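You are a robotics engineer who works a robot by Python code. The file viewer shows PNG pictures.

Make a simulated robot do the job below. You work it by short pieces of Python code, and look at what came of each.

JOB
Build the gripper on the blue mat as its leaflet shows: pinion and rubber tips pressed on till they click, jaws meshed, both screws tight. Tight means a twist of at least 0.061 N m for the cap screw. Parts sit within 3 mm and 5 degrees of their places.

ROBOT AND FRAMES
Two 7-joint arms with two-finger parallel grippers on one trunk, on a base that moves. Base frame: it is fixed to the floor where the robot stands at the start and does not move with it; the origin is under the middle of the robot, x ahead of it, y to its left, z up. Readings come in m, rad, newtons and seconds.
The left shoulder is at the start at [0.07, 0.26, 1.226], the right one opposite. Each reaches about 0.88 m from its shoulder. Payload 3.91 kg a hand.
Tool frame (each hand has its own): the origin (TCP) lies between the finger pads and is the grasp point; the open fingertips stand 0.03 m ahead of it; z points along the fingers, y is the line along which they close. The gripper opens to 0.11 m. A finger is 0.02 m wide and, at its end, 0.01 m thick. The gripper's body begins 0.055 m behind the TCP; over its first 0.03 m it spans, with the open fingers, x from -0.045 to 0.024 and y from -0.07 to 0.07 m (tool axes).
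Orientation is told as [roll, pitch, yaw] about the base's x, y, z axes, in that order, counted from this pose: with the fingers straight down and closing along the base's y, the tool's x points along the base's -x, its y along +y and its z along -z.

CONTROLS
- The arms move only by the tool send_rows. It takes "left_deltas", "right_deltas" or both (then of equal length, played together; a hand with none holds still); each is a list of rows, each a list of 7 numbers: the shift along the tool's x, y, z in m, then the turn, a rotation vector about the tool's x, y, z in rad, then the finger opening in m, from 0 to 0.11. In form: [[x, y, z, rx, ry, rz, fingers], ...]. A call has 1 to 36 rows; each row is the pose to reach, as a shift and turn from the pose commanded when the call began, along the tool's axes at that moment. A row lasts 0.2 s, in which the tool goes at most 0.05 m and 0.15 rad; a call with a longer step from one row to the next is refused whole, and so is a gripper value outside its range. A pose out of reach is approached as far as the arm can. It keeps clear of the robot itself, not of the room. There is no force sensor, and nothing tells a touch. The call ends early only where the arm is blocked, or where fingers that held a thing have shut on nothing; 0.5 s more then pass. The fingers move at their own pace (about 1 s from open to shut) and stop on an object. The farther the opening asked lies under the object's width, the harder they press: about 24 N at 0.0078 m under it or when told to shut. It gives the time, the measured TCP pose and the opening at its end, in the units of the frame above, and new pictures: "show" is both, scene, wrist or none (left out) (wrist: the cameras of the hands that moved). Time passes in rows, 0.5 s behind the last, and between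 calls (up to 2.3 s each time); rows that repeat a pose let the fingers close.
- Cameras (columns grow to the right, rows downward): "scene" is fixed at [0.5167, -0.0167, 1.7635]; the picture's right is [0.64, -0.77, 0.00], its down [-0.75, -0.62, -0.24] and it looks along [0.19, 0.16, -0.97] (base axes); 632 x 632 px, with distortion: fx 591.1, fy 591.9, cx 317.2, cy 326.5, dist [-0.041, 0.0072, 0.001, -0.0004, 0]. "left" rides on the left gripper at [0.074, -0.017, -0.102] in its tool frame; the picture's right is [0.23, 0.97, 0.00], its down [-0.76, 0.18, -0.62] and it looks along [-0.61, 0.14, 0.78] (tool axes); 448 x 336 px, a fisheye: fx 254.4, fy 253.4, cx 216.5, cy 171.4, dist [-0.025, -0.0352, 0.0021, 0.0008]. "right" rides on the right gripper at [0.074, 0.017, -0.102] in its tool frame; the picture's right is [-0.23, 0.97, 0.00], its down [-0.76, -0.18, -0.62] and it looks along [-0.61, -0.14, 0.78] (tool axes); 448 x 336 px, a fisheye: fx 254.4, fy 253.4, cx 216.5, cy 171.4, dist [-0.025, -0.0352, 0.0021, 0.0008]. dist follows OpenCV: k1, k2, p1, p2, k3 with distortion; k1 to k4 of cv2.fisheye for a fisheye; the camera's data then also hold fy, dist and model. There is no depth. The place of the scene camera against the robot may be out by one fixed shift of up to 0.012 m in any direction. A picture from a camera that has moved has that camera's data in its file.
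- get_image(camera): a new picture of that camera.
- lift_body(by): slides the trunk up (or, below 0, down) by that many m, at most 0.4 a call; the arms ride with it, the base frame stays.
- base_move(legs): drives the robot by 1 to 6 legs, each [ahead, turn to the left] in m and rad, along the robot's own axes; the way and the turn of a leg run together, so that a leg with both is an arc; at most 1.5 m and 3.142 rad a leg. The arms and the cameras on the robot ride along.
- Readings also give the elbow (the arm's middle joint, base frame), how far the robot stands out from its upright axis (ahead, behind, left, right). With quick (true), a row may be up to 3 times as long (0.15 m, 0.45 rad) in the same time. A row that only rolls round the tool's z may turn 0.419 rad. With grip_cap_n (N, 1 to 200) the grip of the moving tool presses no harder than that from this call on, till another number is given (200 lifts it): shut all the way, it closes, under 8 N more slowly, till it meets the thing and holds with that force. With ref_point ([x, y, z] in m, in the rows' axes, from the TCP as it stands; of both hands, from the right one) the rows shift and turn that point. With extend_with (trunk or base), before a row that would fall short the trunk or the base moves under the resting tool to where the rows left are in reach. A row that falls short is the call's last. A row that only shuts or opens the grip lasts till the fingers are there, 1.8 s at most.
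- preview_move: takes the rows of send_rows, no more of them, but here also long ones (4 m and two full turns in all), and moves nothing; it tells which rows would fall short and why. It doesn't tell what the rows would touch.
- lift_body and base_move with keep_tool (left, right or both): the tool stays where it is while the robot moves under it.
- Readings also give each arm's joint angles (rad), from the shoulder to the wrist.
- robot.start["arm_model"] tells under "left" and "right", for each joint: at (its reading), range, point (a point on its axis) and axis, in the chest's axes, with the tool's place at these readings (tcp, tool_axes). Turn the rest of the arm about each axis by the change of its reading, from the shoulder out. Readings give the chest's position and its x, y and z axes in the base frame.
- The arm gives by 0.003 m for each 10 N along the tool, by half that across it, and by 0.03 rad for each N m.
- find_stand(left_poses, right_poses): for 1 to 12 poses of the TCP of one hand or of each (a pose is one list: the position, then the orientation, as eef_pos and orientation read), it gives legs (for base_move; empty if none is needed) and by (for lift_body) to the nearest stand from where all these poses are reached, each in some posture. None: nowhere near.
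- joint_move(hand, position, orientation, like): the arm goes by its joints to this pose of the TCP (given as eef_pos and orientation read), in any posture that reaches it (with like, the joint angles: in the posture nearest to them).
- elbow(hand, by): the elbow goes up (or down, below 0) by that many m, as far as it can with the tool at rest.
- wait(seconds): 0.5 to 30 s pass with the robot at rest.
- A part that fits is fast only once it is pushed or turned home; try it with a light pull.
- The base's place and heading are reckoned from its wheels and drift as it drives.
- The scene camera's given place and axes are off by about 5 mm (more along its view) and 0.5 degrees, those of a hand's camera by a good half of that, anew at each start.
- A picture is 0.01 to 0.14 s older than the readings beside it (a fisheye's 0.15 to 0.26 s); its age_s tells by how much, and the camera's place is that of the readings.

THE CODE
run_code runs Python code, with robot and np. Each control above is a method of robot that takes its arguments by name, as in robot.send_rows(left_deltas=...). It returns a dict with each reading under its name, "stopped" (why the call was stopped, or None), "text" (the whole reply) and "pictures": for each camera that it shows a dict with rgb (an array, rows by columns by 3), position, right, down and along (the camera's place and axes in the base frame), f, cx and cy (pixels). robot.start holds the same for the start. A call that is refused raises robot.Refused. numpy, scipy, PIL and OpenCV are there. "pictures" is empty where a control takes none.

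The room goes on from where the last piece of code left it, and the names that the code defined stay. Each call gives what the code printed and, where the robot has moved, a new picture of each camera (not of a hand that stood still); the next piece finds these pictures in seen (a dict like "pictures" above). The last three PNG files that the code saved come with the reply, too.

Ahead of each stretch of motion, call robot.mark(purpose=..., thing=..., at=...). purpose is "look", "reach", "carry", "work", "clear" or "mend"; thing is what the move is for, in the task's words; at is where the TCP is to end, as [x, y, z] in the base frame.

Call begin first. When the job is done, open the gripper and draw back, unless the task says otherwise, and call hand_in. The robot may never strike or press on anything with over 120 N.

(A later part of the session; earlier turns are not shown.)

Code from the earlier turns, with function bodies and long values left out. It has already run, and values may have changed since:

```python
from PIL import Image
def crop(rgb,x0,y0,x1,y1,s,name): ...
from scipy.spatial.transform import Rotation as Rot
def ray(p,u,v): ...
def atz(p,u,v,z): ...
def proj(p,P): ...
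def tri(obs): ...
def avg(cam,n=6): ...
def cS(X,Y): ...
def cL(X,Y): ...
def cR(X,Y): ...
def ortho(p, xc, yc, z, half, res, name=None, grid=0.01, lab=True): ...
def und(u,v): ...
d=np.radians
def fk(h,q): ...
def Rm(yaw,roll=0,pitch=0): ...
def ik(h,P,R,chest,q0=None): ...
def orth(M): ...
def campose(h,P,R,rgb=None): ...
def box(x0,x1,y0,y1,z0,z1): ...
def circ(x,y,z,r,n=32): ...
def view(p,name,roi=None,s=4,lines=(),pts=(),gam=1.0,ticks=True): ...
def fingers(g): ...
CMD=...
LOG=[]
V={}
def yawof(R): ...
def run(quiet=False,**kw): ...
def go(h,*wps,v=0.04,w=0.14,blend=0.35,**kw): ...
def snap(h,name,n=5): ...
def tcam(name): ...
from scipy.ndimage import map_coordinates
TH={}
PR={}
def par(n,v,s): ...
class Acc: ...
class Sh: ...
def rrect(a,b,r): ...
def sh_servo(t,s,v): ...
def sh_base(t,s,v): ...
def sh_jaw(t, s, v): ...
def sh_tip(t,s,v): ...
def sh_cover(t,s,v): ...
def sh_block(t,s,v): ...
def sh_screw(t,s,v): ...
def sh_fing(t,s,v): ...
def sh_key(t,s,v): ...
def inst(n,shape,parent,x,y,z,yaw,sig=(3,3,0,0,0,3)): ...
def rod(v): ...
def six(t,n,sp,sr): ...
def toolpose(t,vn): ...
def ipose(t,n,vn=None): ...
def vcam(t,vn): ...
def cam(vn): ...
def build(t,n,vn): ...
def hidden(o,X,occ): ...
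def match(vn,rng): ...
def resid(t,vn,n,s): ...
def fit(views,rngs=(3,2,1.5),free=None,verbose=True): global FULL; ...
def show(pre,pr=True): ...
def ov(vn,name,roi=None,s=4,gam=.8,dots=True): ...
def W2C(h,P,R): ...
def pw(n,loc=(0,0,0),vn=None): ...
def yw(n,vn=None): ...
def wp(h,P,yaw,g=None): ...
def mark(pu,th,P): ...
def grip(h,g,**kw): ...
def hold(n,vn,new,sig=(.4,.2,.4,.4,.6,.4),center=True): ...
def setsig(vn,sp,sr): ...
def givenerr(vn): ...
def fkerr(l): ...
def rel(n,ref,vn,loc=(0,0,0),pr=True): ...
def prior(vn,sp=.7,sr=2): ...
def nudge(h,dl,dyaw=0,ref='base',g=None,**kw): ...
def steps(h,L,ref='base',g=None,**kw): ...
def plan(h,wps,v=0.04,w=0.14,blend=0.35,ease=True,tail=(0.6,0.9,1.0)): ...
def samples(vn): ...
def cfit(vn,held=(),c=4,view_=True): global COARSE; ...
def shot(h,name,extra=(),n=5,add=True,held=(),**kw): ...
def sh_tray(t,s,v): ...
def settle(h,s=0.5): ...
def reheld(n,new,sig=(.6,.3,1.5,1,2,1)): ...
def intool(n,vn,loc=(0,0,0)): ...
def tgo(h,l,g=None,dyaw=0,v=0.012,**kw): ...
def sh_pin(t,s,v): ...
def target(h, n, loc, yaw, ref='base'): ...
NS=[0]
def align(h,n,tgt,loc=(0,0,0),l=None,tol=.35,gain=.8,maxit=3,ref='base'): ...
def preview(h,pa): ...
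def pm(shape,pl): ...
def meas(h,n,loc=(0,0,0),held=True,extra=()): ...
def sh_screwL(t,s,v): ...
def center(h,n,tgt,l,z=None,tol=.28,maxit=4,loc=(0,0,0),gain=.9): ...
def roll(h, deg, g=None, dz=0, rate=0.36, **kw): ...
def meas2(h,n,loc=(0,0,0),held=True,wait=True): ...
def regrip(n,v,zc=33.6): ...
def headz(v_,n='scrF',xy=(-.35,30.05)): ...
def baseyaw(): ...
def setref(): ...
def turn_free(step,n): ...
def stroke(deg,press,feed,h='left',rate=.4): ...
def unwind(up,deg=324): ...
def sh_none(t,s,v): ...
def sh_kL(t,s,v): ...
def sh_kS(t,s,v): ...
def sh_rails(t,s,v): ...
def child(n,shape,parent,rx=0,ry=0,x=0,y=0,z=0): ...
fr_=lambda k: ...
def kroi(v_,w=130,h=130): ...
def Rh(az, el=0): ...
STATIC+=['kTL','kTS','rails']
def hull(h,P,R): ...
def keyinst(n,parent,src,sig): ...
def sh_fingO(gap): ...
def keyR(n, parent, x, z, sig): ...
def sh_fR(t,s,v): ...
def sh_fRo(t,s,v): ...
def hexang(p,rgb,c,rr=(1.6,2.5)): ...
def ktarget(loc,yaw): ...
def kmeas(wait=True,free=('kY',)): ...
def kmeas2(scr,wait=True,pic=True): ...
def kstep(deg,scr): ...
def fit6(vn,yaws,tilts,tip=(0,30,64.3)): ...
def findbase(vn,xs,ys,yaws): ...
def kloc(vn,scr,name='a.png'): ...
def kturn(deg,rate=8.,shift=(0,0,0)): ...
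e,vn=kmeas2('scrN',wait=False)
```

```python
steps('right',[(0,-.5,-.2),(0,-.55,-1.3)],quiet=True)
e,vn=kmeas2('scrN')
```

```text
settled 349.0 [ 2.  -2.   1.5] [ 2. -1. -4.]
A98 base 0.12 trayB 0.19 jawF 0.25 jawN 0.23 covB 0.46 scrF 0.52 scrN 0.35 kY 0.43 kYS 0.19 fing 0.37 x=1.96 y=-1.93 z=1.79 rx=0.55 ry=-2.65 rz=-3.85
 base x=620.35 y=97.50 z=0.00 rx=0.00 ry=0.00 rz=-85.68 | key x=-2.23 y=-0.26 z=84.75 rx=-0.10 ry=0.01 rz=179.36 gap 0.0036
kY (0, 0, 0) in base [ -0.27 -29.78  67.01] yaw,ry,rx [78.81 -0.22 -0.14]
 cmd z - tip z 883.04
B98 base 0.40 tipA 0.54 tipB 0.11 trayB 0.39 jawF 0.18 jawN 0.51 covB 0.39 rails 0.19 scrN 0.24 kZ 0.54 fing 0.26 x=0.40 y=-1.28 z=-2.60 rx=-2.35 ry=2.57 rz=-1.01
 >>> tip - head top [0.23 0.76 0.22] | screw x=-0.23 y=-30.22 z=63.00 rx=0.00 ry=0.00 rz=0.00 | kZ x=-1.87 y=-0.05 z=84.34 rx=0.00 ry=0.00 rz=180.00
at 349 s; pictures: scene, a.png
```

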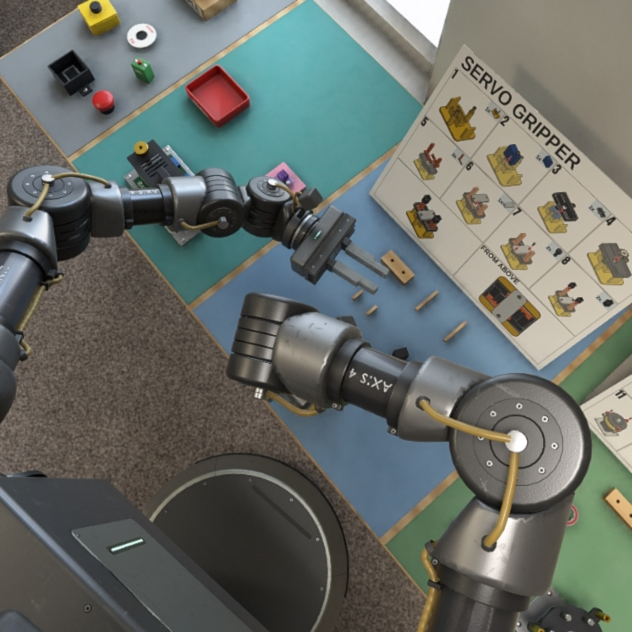

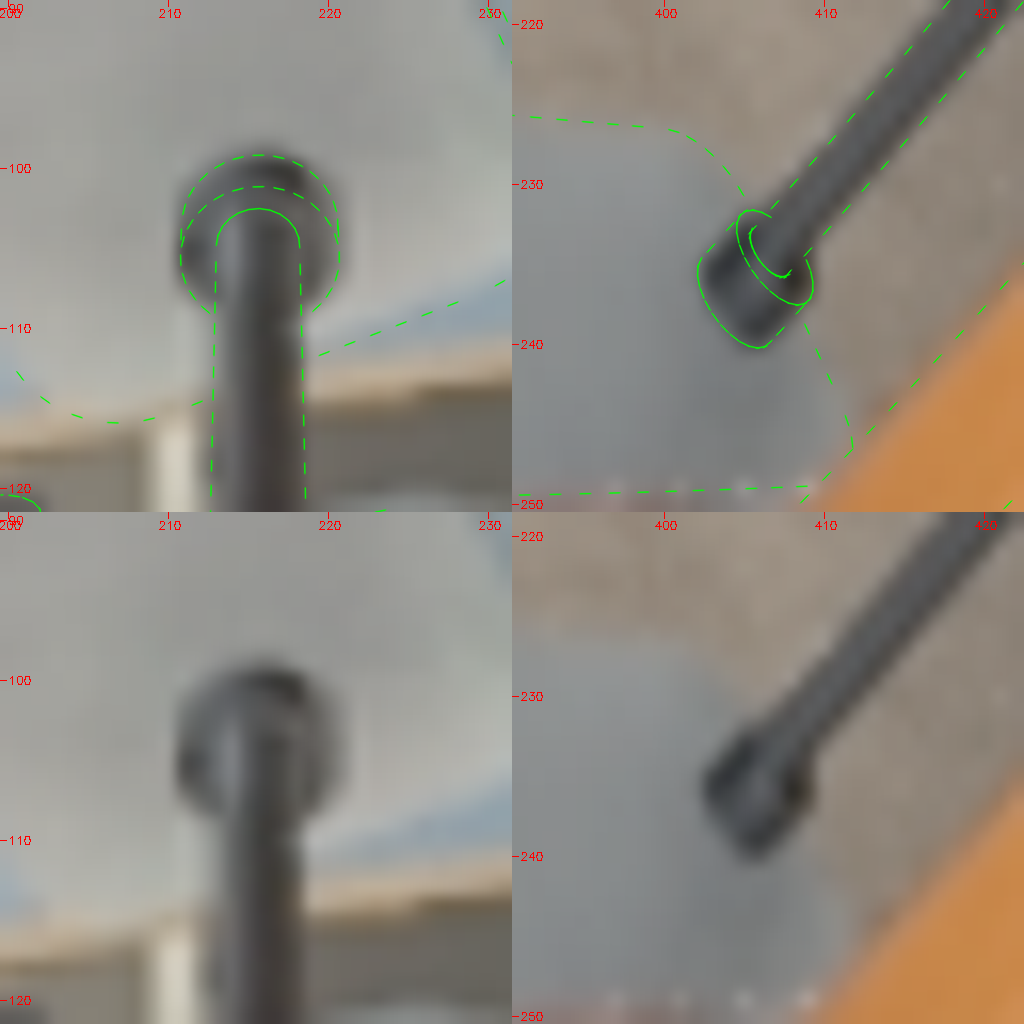

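```python
def kmeas3(scr):
    import io,contextlib
    with contextlib.redirect_stdout(io.StringIO()): e,vn=kmeas2(scr)
    l=rel('kY','base',vn,pr=False); r=LOG[-1]
    print(vn,'tip',l[0].round(2),'yaw %.1f'%l[1][0],'two-view',e.round(2),'cmd-tip %.2f'%(CMD['right'][0][2]*1e3-l[0][2]),'enc',((r[3]-r[1])*1e3).round(1),'base %.1f %.1f %.1f'%(TH['base:x'],TH['base:y'],TH['base:rz']),'key rz %.1f'%TH['kY:rz']); return l[0],e,vn
c=np.array([0,-.25])
for i in range(5):
    kturn(-12,rate=4,shift=(c[0],c[1],0)); l,e,vn=kmeas3('scrN')
    if l[2]<66.35: break
    off=(e[:2]+l[:2]-[-.1,-30.3])/2; c=-off*.3*(np.linalg.norm(off)>.3)
```

```text
A99 tip [ -0.17 -30.93  65.24] yaw 91.7 two-view [-0.02 -0.41 -1.48] cmd-tip 884.81 enc [0.4 0.6 0.8] base 619.5 99.3 -85.8 key rz 180.1
at 351 s; pictures: scene, right, left, a.png
```

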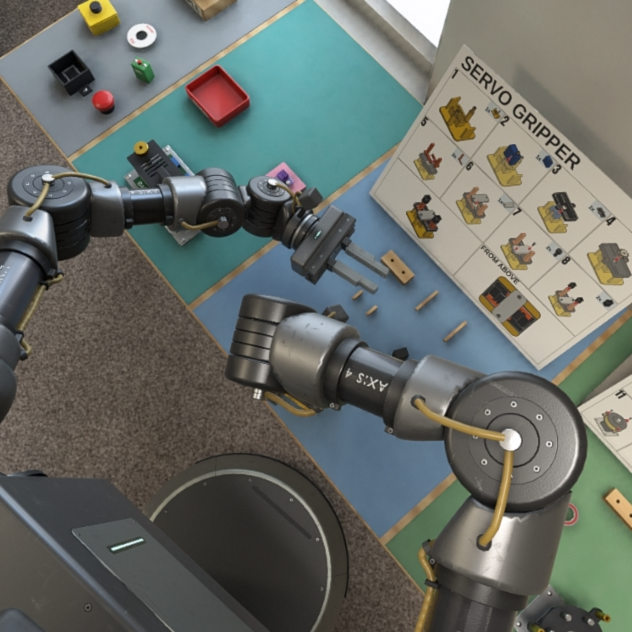

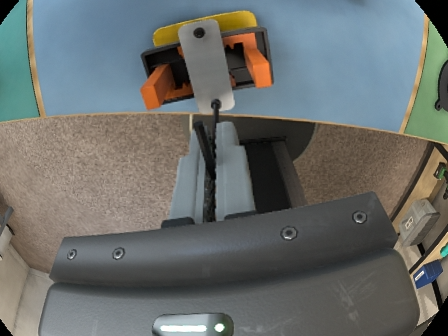

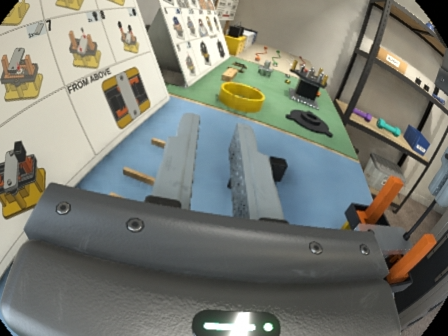

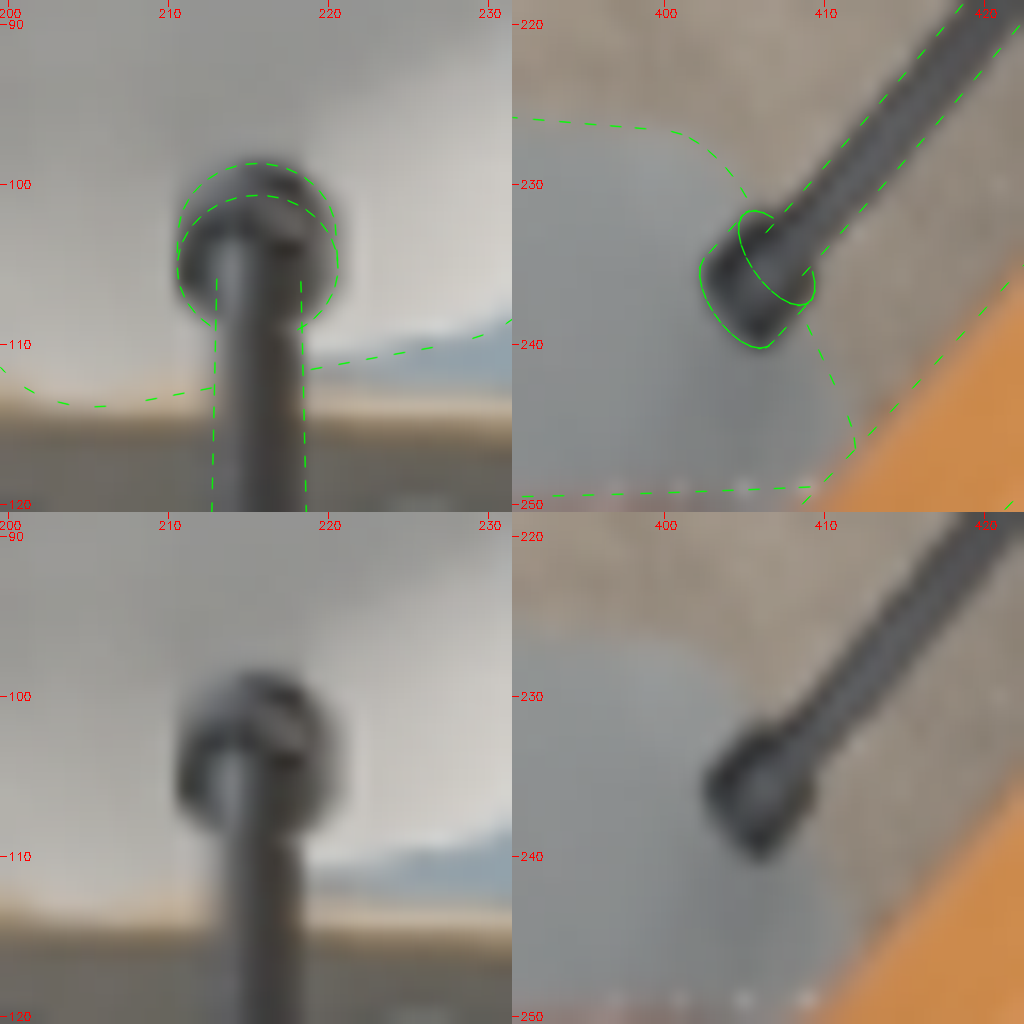

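```python
P0,R0_,_=CMD['right']; Pe=P0+np.array([.046,-.005,-.0014])
mark('mend','gripper assembly',Pe*1e3)
fs=np.r_[0,.03,np.linspace(.1,.92,9),.98,1]
run(right=[(P0+np.array([.046*f,-.005*f,-.0014]),R0_,0.) for f in fs]); settle('right')
NS[0]+=1; vn='A%d'%NS[0]; sv=list(STATIC); STATIC[:]=['tipA','tipB','rails','block']; shot('right',vn,['kY','kYS'],add=False,n=8); STATIC[:]=sv; V[vn]['objs']=STATIC+['kY','kYS','fing']
fit6(vn,np.arange(-100,-70,1.5),[0],tip=(0,-30.2,64.3)); ov(vn,'a.png',(120,0,320,200),5)
```

```text
right t 353.5 cmd [0.6365 0.0924 0.9487] yaw -174.1 err mm [-0.2 -0.  -1.2] mrad [-3.  9. -5.] gap 0.0036 q [1.806, -0.276, -1.899, 1.595, -1.169, 0.227, 0.201]
settled 354.0 [ 0.2 -0.3 -1.3] [-1.  9. -5.]
A100 tipA 0.13 kY 0.54 kYS 0.58 fing 0.32 x=0.45 y=0.05 z=-1.67 rx=-0.23 ry=8.98 rz=-4.65
A100 base 0.42 tipA 0.13 trayB 0.46 jawF 0.51 jawN 0.55 covB 0.32 scrF 0.56 scrN 0.84 kY 0.61 kYS 0.58 fing 0.32 x=0.49 y=0.09 z=-1.69 rx=-0.20 ry=8.69 rz=-5.07
A100 base 0.40 tipA 0.13 trayB 0.43 jawF 0.56 jawN 0.58 covB 0.30 scrF 0.49 scrN 0.44 kY 0.65 kYS 0.58 fing 0.32 x=0.50 y=0.09 z=-1.70 rx=-0.21 ry=8.64 rz=-5.17
x=653.34 y=95.96 z=-0.00 rx=-1.80 ry=6.66 rz=-79.42
kY (0, 0, 0) in base [  0.66 -27.09  59.33] yaw,ry,rx [85.18 -6.35  1.  ]
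at 354 s; pictures: scene, right, left, a.png
```

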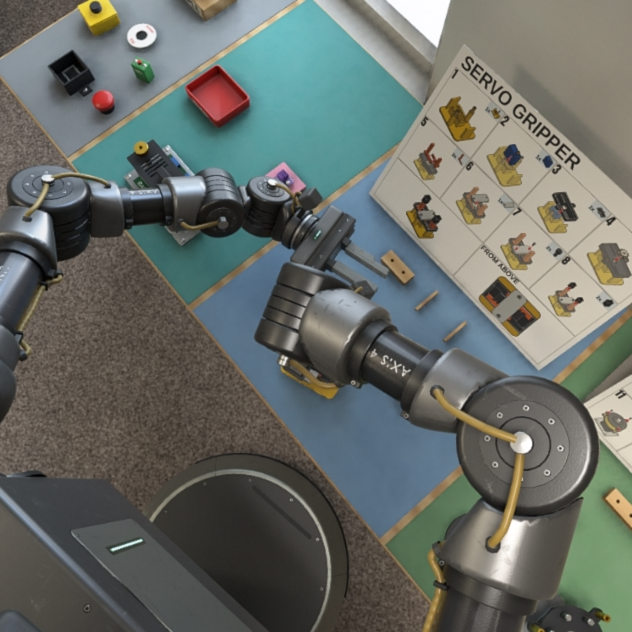

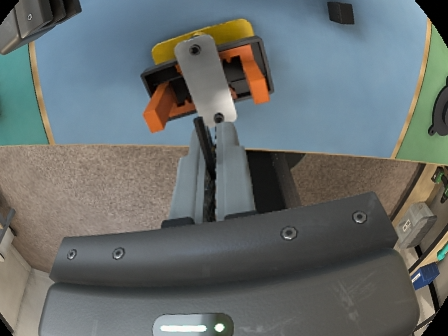

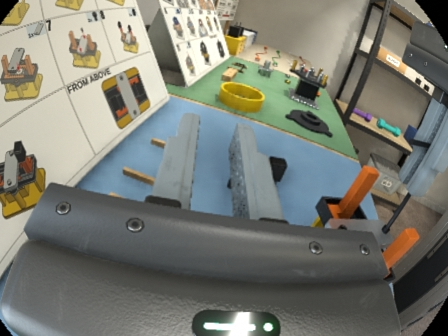

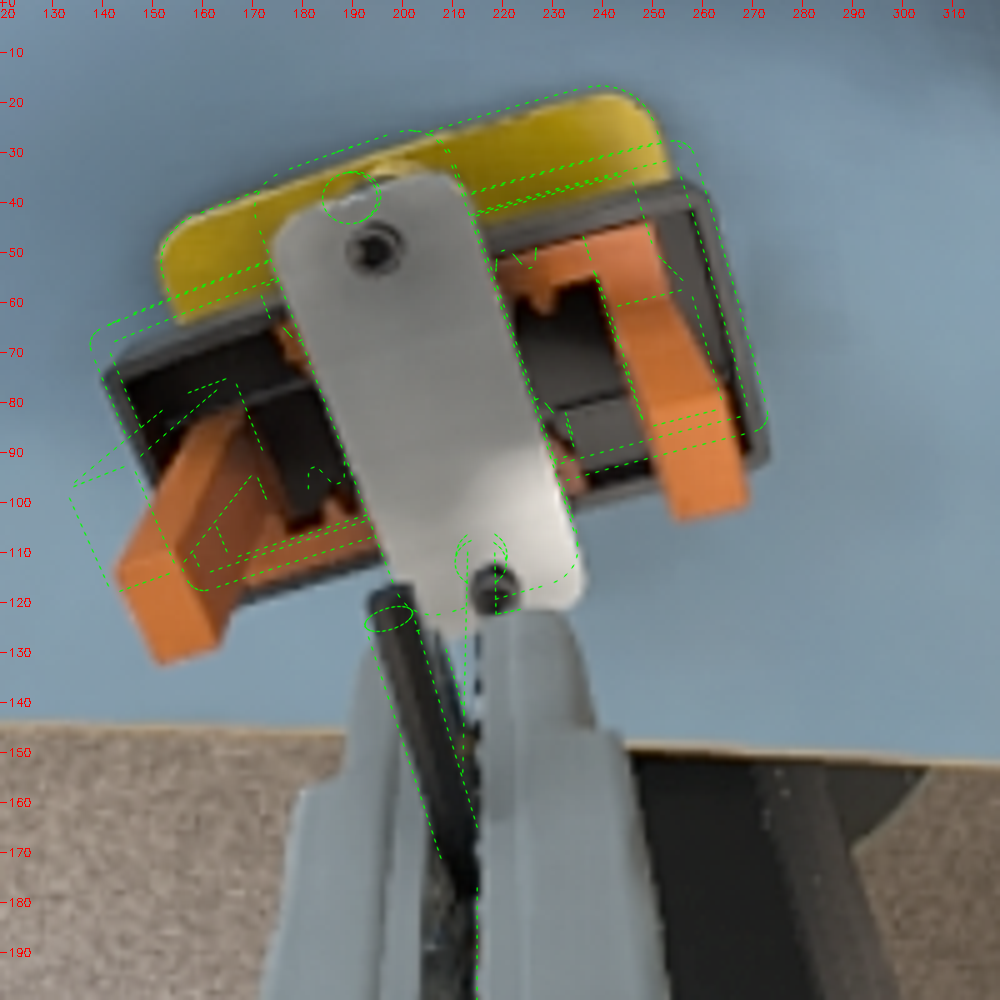

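```python
V[vn]['objs']=STATIC+['fing']
p=cam(vn); a=atz(p,194.3,49.6,.8675)*1e3; b=atz(p,218.4,118.8,.8675)*1e3; c=(a+b)/2; y=np.degrees(np.arctan2(*(a-b)[1::-1]))-90; print(a,b,c,y)
findbase(vn,c[0]+np.array([-2,0,2]),c[1]+np.array([-2,0,2]),y+np.array([-1.5,0,1.5])); ov(vn,'b.png',(120,0,320,200),5)
shot('left','B100',add=False,n=8); ov('B100','a.png',(300,70,448,280),6,dots=False)
```

```text
[682.6122 101.1782 867.5   ] [623.7479  91.473  867.5   ] [653.1801  96.3256 867.5   ] -80.6376579973366
A100 base 0.20 tipA 0.15 trayB 0.22 jawF 0.26 jawN 0.31 covB 0.40 scrF 0.22 scrN 0.30 fing 0.41 x=0.67 y=0.41 z=-0.81 rx=-0.59 ry=10.93 rz=-4.26
A100 base 0.18 tipA 0.14 trayB 0.20 jawF 0.21 jawN 0.31 covB 0.33 scrF 0.31 scrN 0.27 fing 0.41 x=0.55 y=0.29 z=-0.78 rx=0.52 ry=9.65 rz=-4.45
x=652.62 y=96.67 z=0.00 rx=0.00 ry=0.00 rz=-80.42 | x=34.74 y=-0.00 z=46.37 rx=-0.05 ry=-0.13 rz=-180.33 | x=-36.55 y=0.16 z=46.09 rx=0.14 ry=-0.13 rz=-0.41
B100 base 0.25 tipA 0.39 tipB 0.21 trayB 0.16 jawF 0.18 jawN 0.30 covB 0.24 rails 0.17 scrN 0.23 fing 0.26 x=0.61 y=-0.27 z=-2.26 rx=-3.52 ry=1.41 rz=-3.74
at 354 s; pictures: b.png, a.png
```

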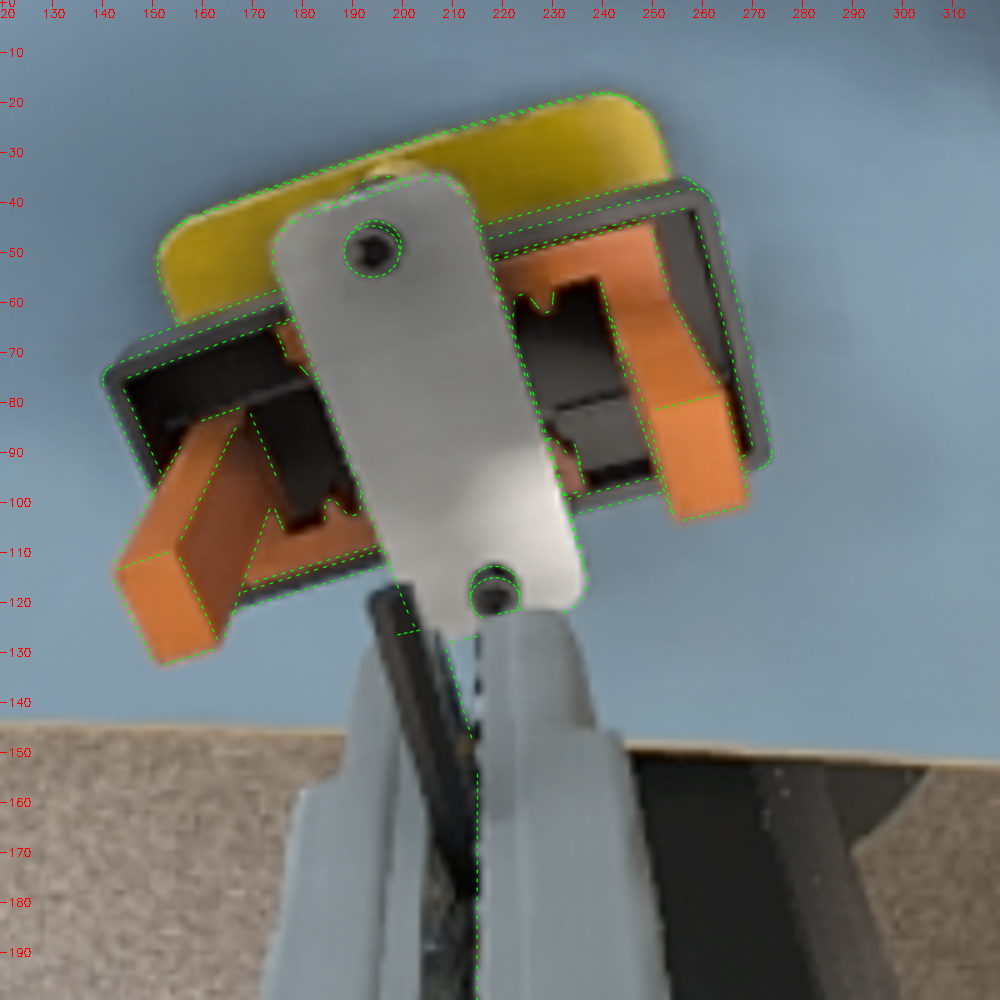

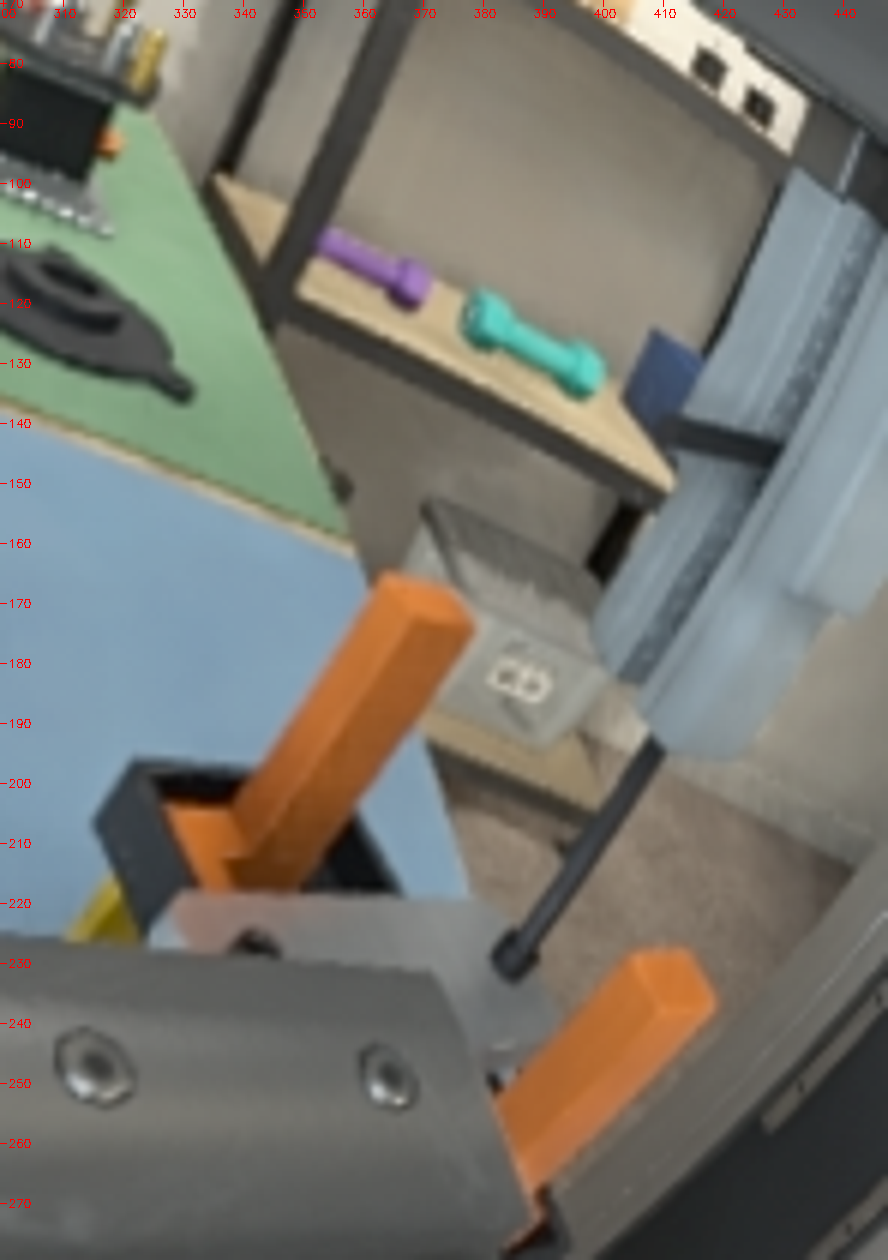

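```python
lt=intool('scrN',vn,(0,0,1.8))
keyR('kZ','tool@'+vn,lt[0],lt[2],(1,.4,1,.4,3,2)); 
V[vn]['objs']=STATIC+['fing','kZ','kZS']; V['B100']['objs']=STATIC+['fing','kZ','kZS']
inst('fR',sh_fingO(3.6),'tool@'+vn,0,0,0,0,(0,)*6); V['B100']['occ']=['fR']
best=None
for ry in np.arange(-14,14,1.):
    TH['kZ:ry']=ry; sc=sum((s['w']*np.exp(-s['off']**2/4)).sum() for v_ in(vn,'B100') for n_,s in match(v_,2).items() if n_ in('kZ','kZS'))
    if best is None or sc>best[0]: best=(sc,ry)
par('kZ:ry',best[1],3); print(best)
fit([vn,'B100'],(3,2,1.5,1.2,1.2),free=lambda k:k.split(':')[0]=='kZ'); print(show('kZ')); rel('kZ','base',vn); intool('kZ',vn,(0,0,92.7)); intool('kZ',vn,(0,0,54))
Image.fromarray(np.hstack([ov(vn,None,(160,70,260,200),7),ov('B100',None,(348,120,448,250),7)])).save('a.png')
```

```text
scrN in tool [-13.38  -0.38  83.16] yaw diff 93.84
(np.float64(122.88504159767655), np.float64(-8.0))
A100 base 0.19 tipA 0.15 trayB 0.20 jawF 0.21 jawN 0.32 covB 0.33 scrF 0.31 scrN 0.26 fing 0.32 kZ 0.57 kZS 0.23 x=0.55 y=0.29 z=-0.78 rx=0.52 ry=9.65 rz=-4.45
B100 base 0.26 tipA 0.39 tipB 0.19 trayB 0.15 jawF 0.18 jawN 0.29 covB 0.25 rails 0.16 scrN 0.20 fing 0.26 kZ 0.24 kZS 0.30 x=0.61 y=-0.27 z=-2.26 rx=-3.52 ry=1.41 rz=-3.74
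kZ x=-13.43(0.29) y=-0.39(0.18) z=82.09(0.17) rx=0.17(0.16) ry=-8.38(0.21) rz=180.06(0.35)
None
kZ (0, 0, 0) in base [ -0.12 -30.29  65.87] yaw,ry,rx [86.24  8.89  0.16]
kZ in tool [ 0.08 -0.13 -9.62] yaw diff 180.07
kZ in tool [-5.56 -0.24 28.67] yaw diff 180.07
at 354 s; pictures: a.png
```

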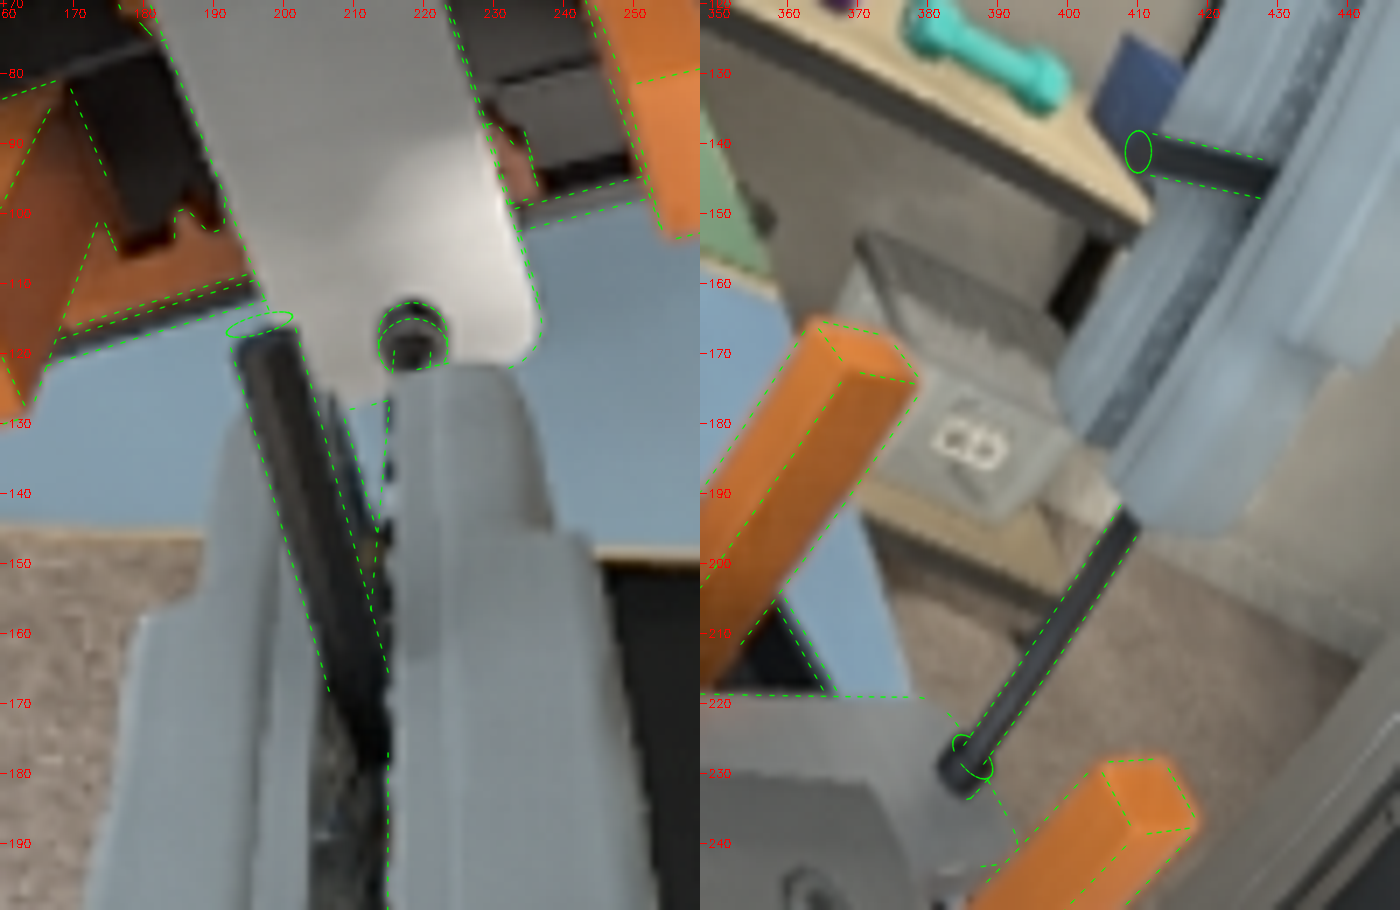

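```python
def keyR2(n,parent,src,sig):
    keyR(n,parent,TH[src+':x'],TH[src+':z'],sig)
    for k in('y','rx','ry','rz'): TH[n+':'+k]=PR[n+':'+k][0]=TH[src+':'+k]
keyR2('kY','tool','kZ',(.3,.3,.3,.2,.3,3))
TIP=np.array([-13.4,-0.1,82.6])*1e-3
P0,R0_,_=CMD['right']; c=P0+R0_@TIP
pa=[]
for f in(.1,.3,.5,.7,.9,1):
    R=R0_@rod([0,d(8.4)*f,0]); pa.append((c+np.array([-.0007*min(1,3*f),0,0])-R@TIP,R,0.))
print(pa[-1][1]@np.array([13.5,0,-91.7])/92.7)
mark('mend','hex key',pa[-1][0]*1e3)
run(right=pa)
def kmeas4(scr,wait=True,name='a.png'):
    import io,contextlib
    with contextlib.redirect_stdout(io.StringIO()):
        if wait: settle('right')
        y0=TH['base:rz']; c=pw(scr)[:2]
        NS[0]+=1; vn='A%d'%NS[0]; vb='B'+vn[1:]; shot('right',vn,add=False,n=8); shot('left',vb,add=False,n=8)
        best=None; sv=dict(TH)
        for a in np.arange(4,-13,-1.):
            TH.update(sv)
            for k_ in('x','y','z','rx','ry','rz'): TH['v'+vn+':'+k_]=PR['v'+vn+':'+k_][0]
            q=c+rod([0,0,d(a)])[:2,:2]@(np.array([sv['base:x'],sv['base:y']])-c); TH['base:x'],TH['base:y']=q; TH['base:rz']=sv['base:rz']+a
            S=match(vn,2); sc=sum((s['w']*np.exp(-s['off']**2/4)).sum() for n_,s in S.items() if n_ in('base','trayB','covB','jawF','jawN'))
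            if best is None or sc>best[0]: best=(sc,dict(TH))
        TH.update(best[1])
        for k_ in('x','y','rz'): par('base:'+k_,TH['base:'+k_],3)
        cfit(vn,['base']); V[vb]['same']='B100'
        keyR2('kZ','tool@'+vn,'kY',(.6,.4,.6,.3,1,3)); inst('fR',sh_fingO(3.6),'tool@'+vn,0,0,0,0,(0,)*6); V[vb]['occ']=['fR']
        for v_ in(vn,vb): V[v_]['objs']=V[v_]['objs']+['kZ','kZS']
        fit([vn,vb],(3,2,1.5,1.2,1.2),free=lambda k:k.split(':')[0] in('kZ','v'+vn,'base'),verbose=False)
    S=match(vn,2); q=' '.join('%s %.2f'%(n_,np.median(abs(s['off'][s['w']>0]))) for n_,s in S.items() if n_ in('base','trayB','covB','jawF','jawN'))
    l=rel('kZ','base',vn,pr=False); r=LOG[-1]
    print(vn,q,'\n  tip',l[0].round(2),'yaw,tilt',l[1].round(2),'| key',show('kZ',False),'\n  view',show('v'+vn,False),'| enc',((r[3]-r[1])*1e3).round(1),'gap',V[vn]['gap'],'| base %.1f %.1f %.2f (%.2f)'%(TH['base:x'],TH['base:y'],TH['base:rz'],TH['base:rz']-y0),'tool h %.2f'%(toolpose(Acc(),vn)[0][2]-TH['tz']))
    Image.fromarray(np.hstack([ov(vn,None,(120,0,320,200),4),ov(vb,None,(315,120,448,253),6.02)[:800]])).save(name)
    return l,TH['base:rz']-y0,vn
l,db,vn=kmeas4('scrN')
```

```text
[-0.0004 -0.      0.9999]
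right t 355.6 cmd [0.6236 0.0912 0.9497] yaw -174.1 err mm [-0.  -0.5 -0.8] mrad [-2. -2. -1.] gap 0.0036 q [1.834, -0.3, -1.892, 1.742, -1.192, 0.045, 0.358]
A101 base 0.15 trayB 0.25 jawF 0.26 jawN 0.32 covB 0.32 
  tip [ -0.43 -30.04  65.7 ] yaw,tilt [85.84 -0.01 -0.01] | key x=-13.66 y=-0.69 z=82.13 rx=0.31 ry=-8.51 rz=179.87 
  view x=0.16 y=0.13 z=-0.73 rx=-3.61 ry=-1.95 rz=1.28 | enc [-0.1 -0.5 -0.8] gap 0.0036 | base 651.9 96.3 -79.87 (0.55) tool h 148.95
at 356 s; pictures: scene, right, left, a.png
```

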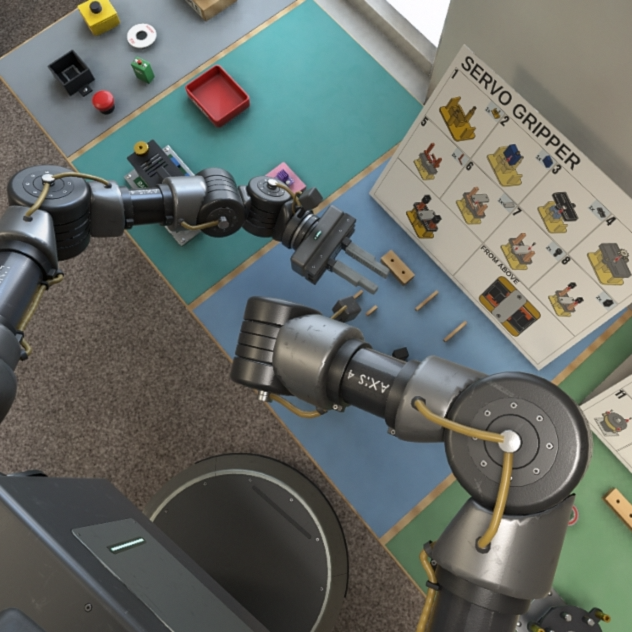

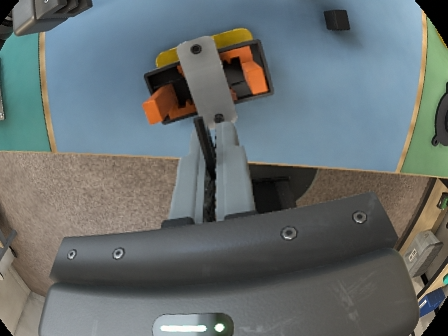

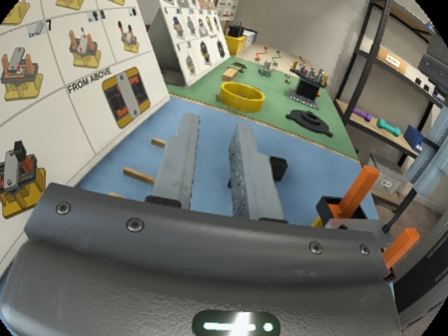

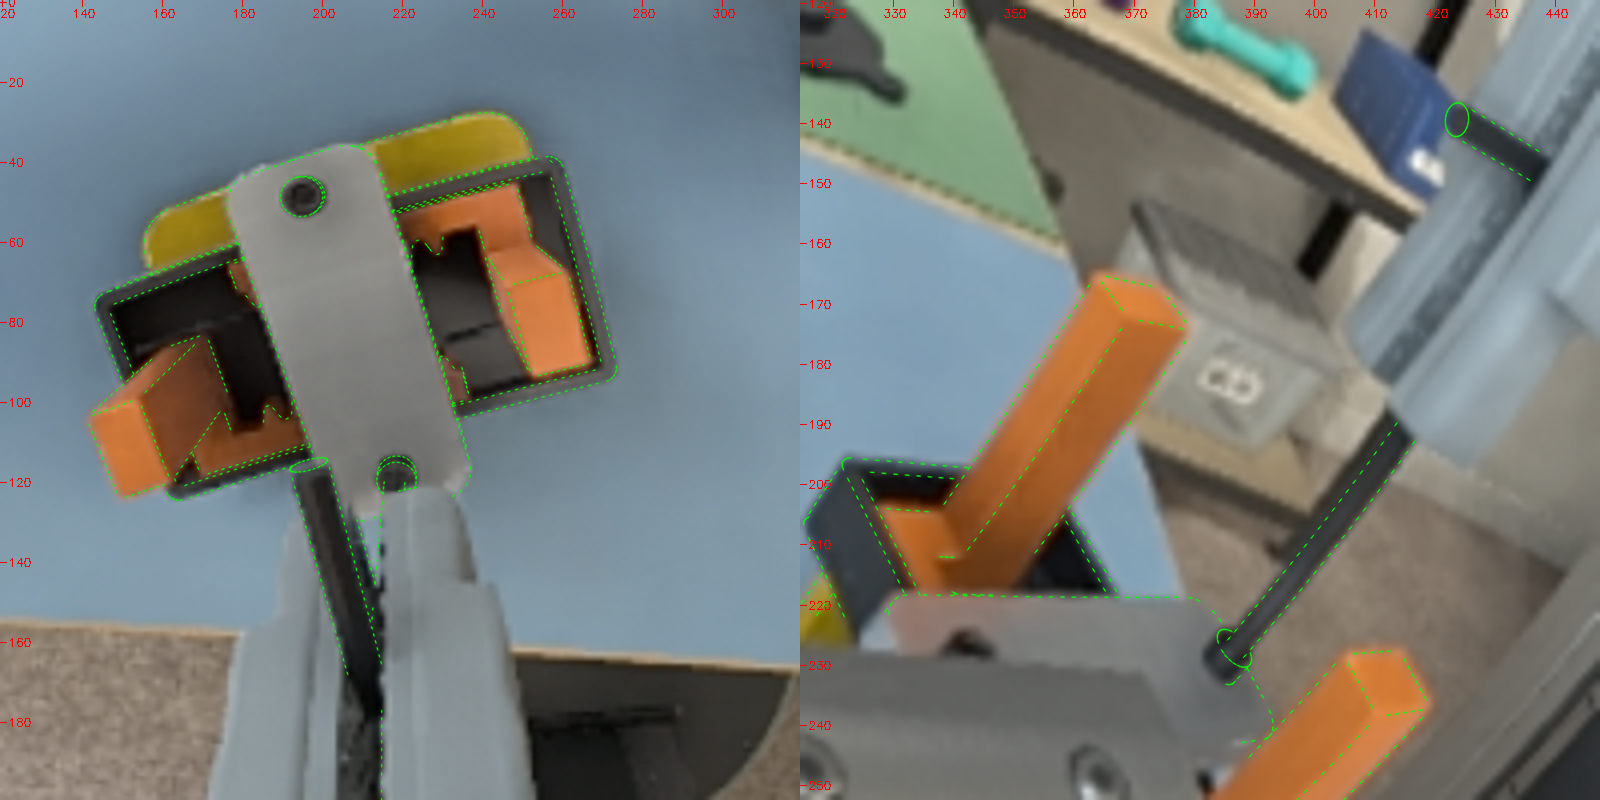

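```python
mark('work','second screw',CMD['right'][0]*1e3)
steps('right',[(0,0,-1.5),(0,0,-3.0)],quiet=True)
l,db,vn=kmeas4('scrN')
```

```text
A102 base 0.23 trayB 0.25 jawF 0.30 jawN 0.32 covB 0.32 
  tip [ -0.52 -29.88  65.65] yaw,tilt [85.68  0.02 -0.  ] | key x=-13.54 y=-0.66 z=81.97 rx=0.30 ry=-8.49 rz=179.79 
  view x=0.10 y=0.20 z=2.04 rx=-3.44 ry=-0.89 rz=0.53 | enc [-0.1  1.   2.7] gap 0.0036 | base 651.7 96.3 -79.84 (0.03) tool h 148.72
at 357 s; pictures: scene, left, a.png
```

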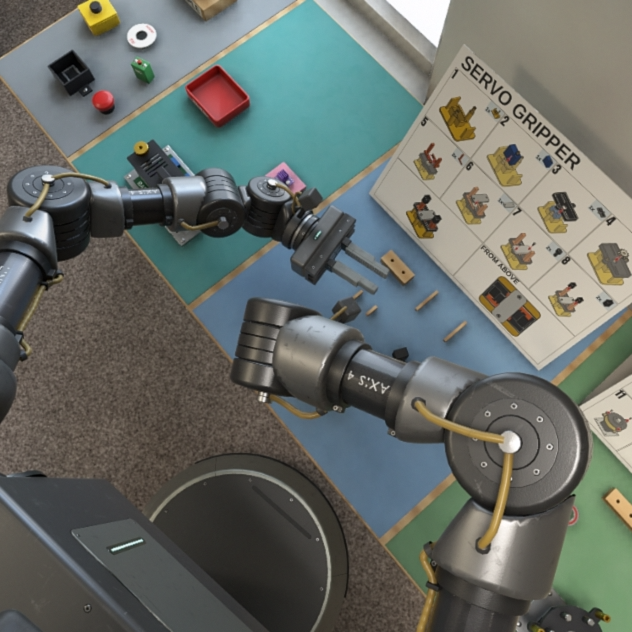

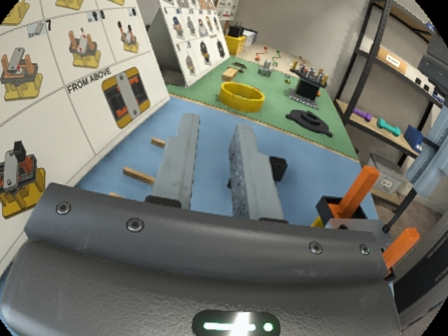

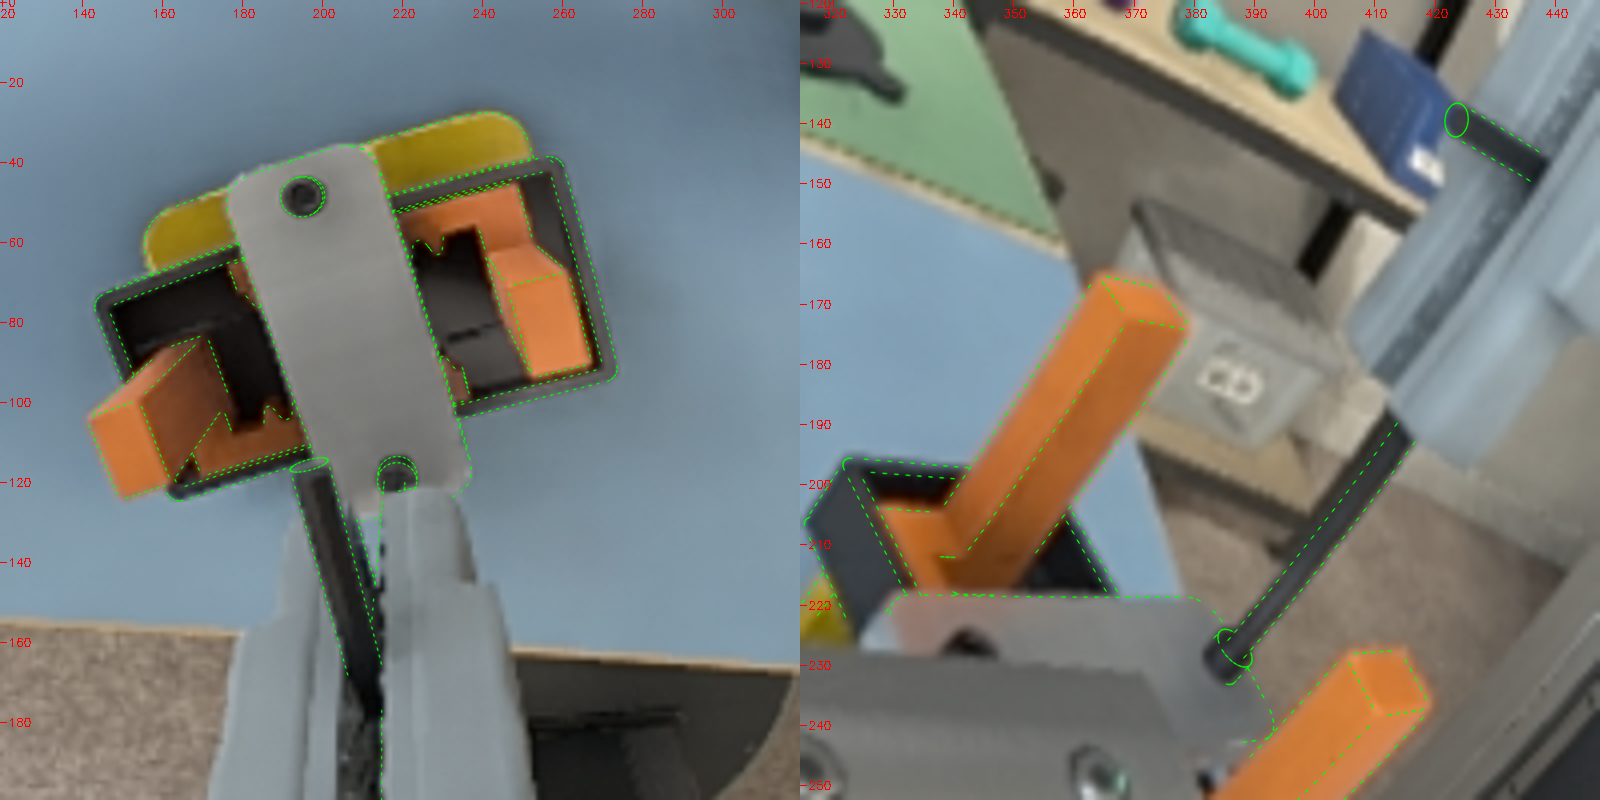

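```python
TIP=np.array([-13.5,-0.3,82.4])*1e-3
def kturn(deg,rate=5.,dz=0):
    P0,R0_,g=CMD['right']; c=P0+R0_@TIP; n=max(2,int(np.ceil(abs(deg)/rate))); pa=[]
    for f in np.arange(1,n+1)/n:
        R=rod([0,0,-d(deg*f)])@R0_; pa.append((c+[0,0,dz*1e-3*f]-R@TIP,R,g))
    run(right=pa,quiet=True)
tot=0
for i in range(4):
    kturn(10); l,db,vn=kmeas4('scrN'); tot+=db
    if tot<-2.0 or abs(TH['kZ:rz']-180)>2.5 or abs(TH['kZ:ry']+8.5)>1.5 or l[0][2]>66.3: break
```

```text
A103 base 0.45 trayB 0.25 jawF 0.26 jawN 0.33 covB 0.50 
  tip [ -0.26 -30.02  65.46] yaw,tilt [76.62  0.26  0.39] | key x=-13.63 y=-0.58 z=81.78 rx=0.32 ry=-8.52 rz=180.52 
  view x=0.44 y=-0.66 z=1.66 rx=3.02 ry=3.15 rz=1.71 | enc [-0.6 -0.2  2.9] gap 0.0036 | base 651.8 96.1 -79.98 (-0.14) tool h 148.35
A104 base 0.26 trayB 0.21 jawF 0.21 jawN 0.28 covB 0.44 
  tip [ -0.22 -29.89  65.18] yaw,tilt [67.33 -0.28  0.23] | key x=-13.53 y=-0.56 z=82.22 rx=0.37 ry=-7.89 rz=181.03 
  view x=0.36 y=-0.30 z=1.80 rx=0.42 ry=5.22 rz=1.95 | enc [-0.7  0.2  2.9] gap 0.0036 | base 651.6 96.1 -80.15 (-0.17) tool h 148.49
A105 base 0.43 trayB 0.20 jawF 0.24 jawN 0.36 covB 0.40 
  tip [ -0.22 -30.08  65.38] yaw,tilt [57.36  0.47  0.41] | key x=-13.82 y=-0.54 z=82.18 rx=0.26 ry=-8.61 rz=180.93 
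  view x=0.50 y=-0.95 z=2.00 rx=5.96 ry=4.20 rz=1.99 | enc [-0.6 -0.2  2.9] gap 0.0036 | base 651.8 96.0 -80.30 (-0.14) tool h 148.68
A106 base 0.29 trayB 0.20 jawF 0.29 jawN 0.28 covB 0.34 
  tip [ -0.14 -29.93  65.2 ] yaw,tilt [47.57  0.39  0.07] | key x=-13.85 y=-0.68 z=82.33 rx=0.25 ry=-8.57 rz=180.92 
  view x=0.89 y=-0.64 z=1.98 rx=1.27 ry=5.96 rz=-0.42 | enc [0.8 0.1 3.1] gap 0.0036 | base 652.1 95.9 -80.65 (-0.36) tool h 148.67
at 363 s; pictures: scene, right, a.png
```

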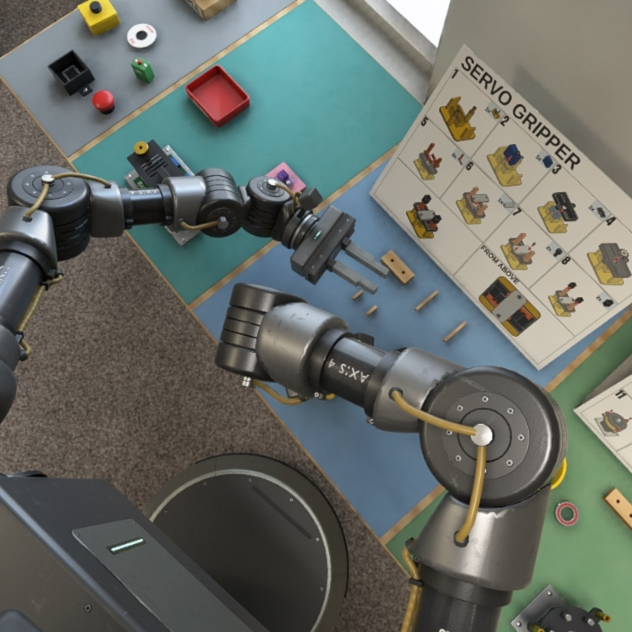

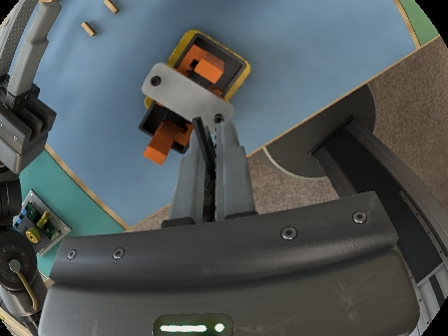

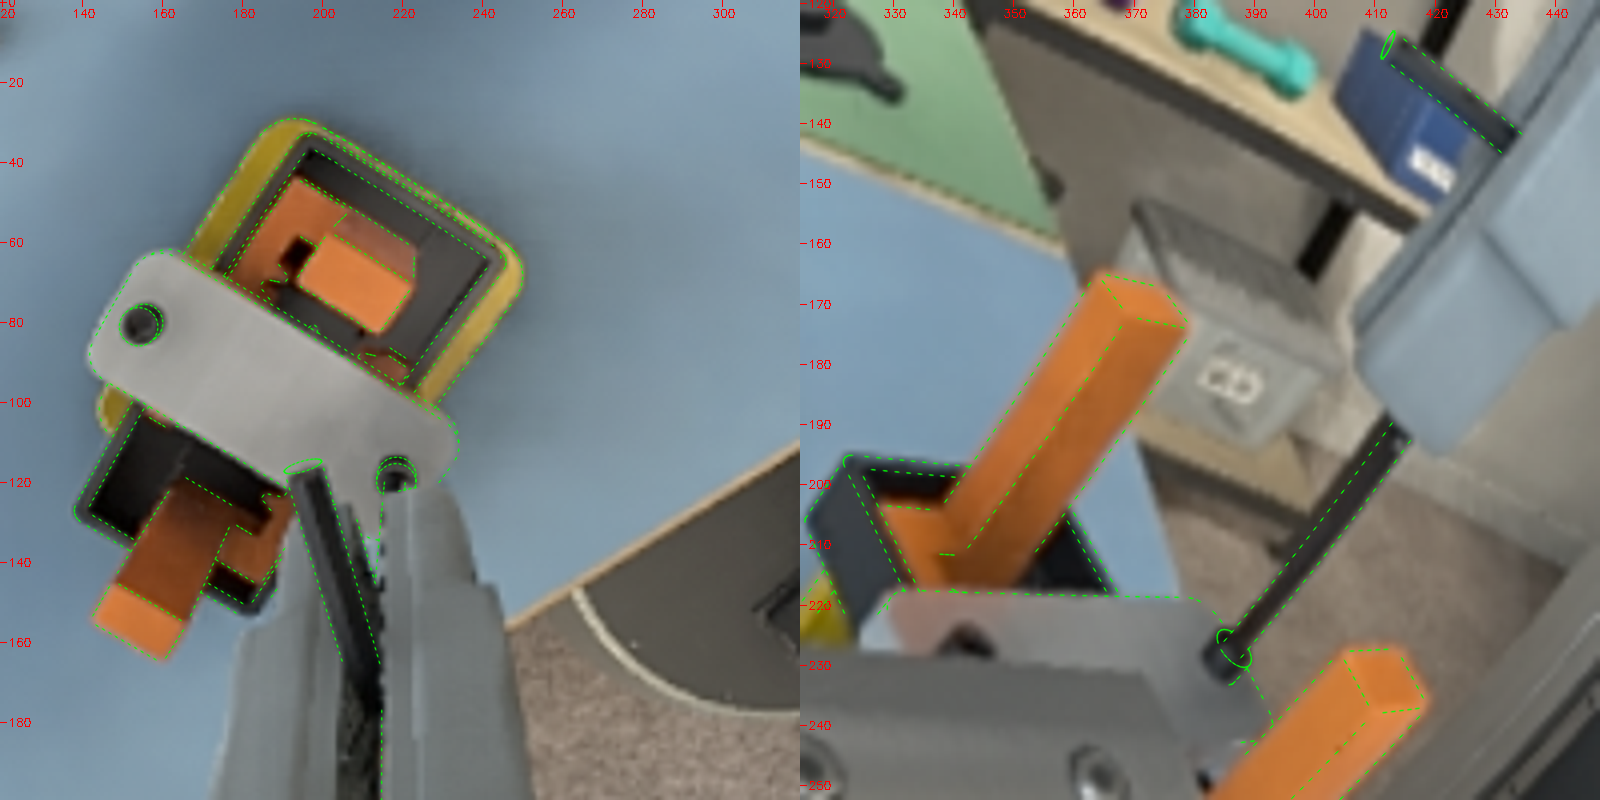

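```python
def shortx(v_,rows):
    g=V[v_]['rgb'].astype(float).mean(2); out=[]
    for r_ in rows:
        x=np.arange(186,204,.05); pr=map_coordinates(g,[np.full_like(x,r_),x],order=3); gr=np.gradient(pr); out.append(x[gr.argmin()])
    return np.mean(out)
for v_ in ['A81','A82','A83','A84','A85','A86','A87','A88','A89','A99']: print(v_,round(shortx(v_,range(127,137)),2),round(TH['v'+v_+':rz'],1))
for v_ in ['A100','A101','A102','A103','A104','A105','A106']: print(v_,round(shortx(v_,range(122,134)),2),round(TH['v'+v_+':rz'],1),(Rot.from_matrix(V[v_]['log'][4]@V[v_]['log'][2].T).as_rotvec()*1e3).round(0))
```

```text
A81 193.8 -4.4
A82 193.8 -4.0
A83 193.17 -4.2
A84 193.59 1.7
A85 192.45 7.8
A86 192.24 9.4
A87 194.34 -2.4
A88 195.37 -0.9
A89 194.5 -0.5
A99 194.57 -5.1
A100 194.76 -4.4 [-1.  9. -5.]
A101 195.0 1.3 [-2. -2. -1.]
A102 195.03 0.5 [-2. -4. -2.]
A103 194.4 1.7 [ 3.  0. -3.]
A104 194.79 1.9 [0. 2. 1.]
A105 196.39 2.0 [ 6. -0.  1.]
A106 196.2 -0.4 [ 2.  2. -1.]
at 363 s; pictures: none, as the robot has not moved
```

```python
rows=[np.hstack([view(cam(v_),None,(184,108,212,150),8,gam=.7) for v_ in L_]) for L_ in(['A82','A83','A84','A85','A86','A87','A99'],['A100','A101','A102','A103','A104','A105','A106'])]
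Image.fromarray(np.vstack(rows)).save('a.png')
```

```text
at 363 s; pictures: a.png
```

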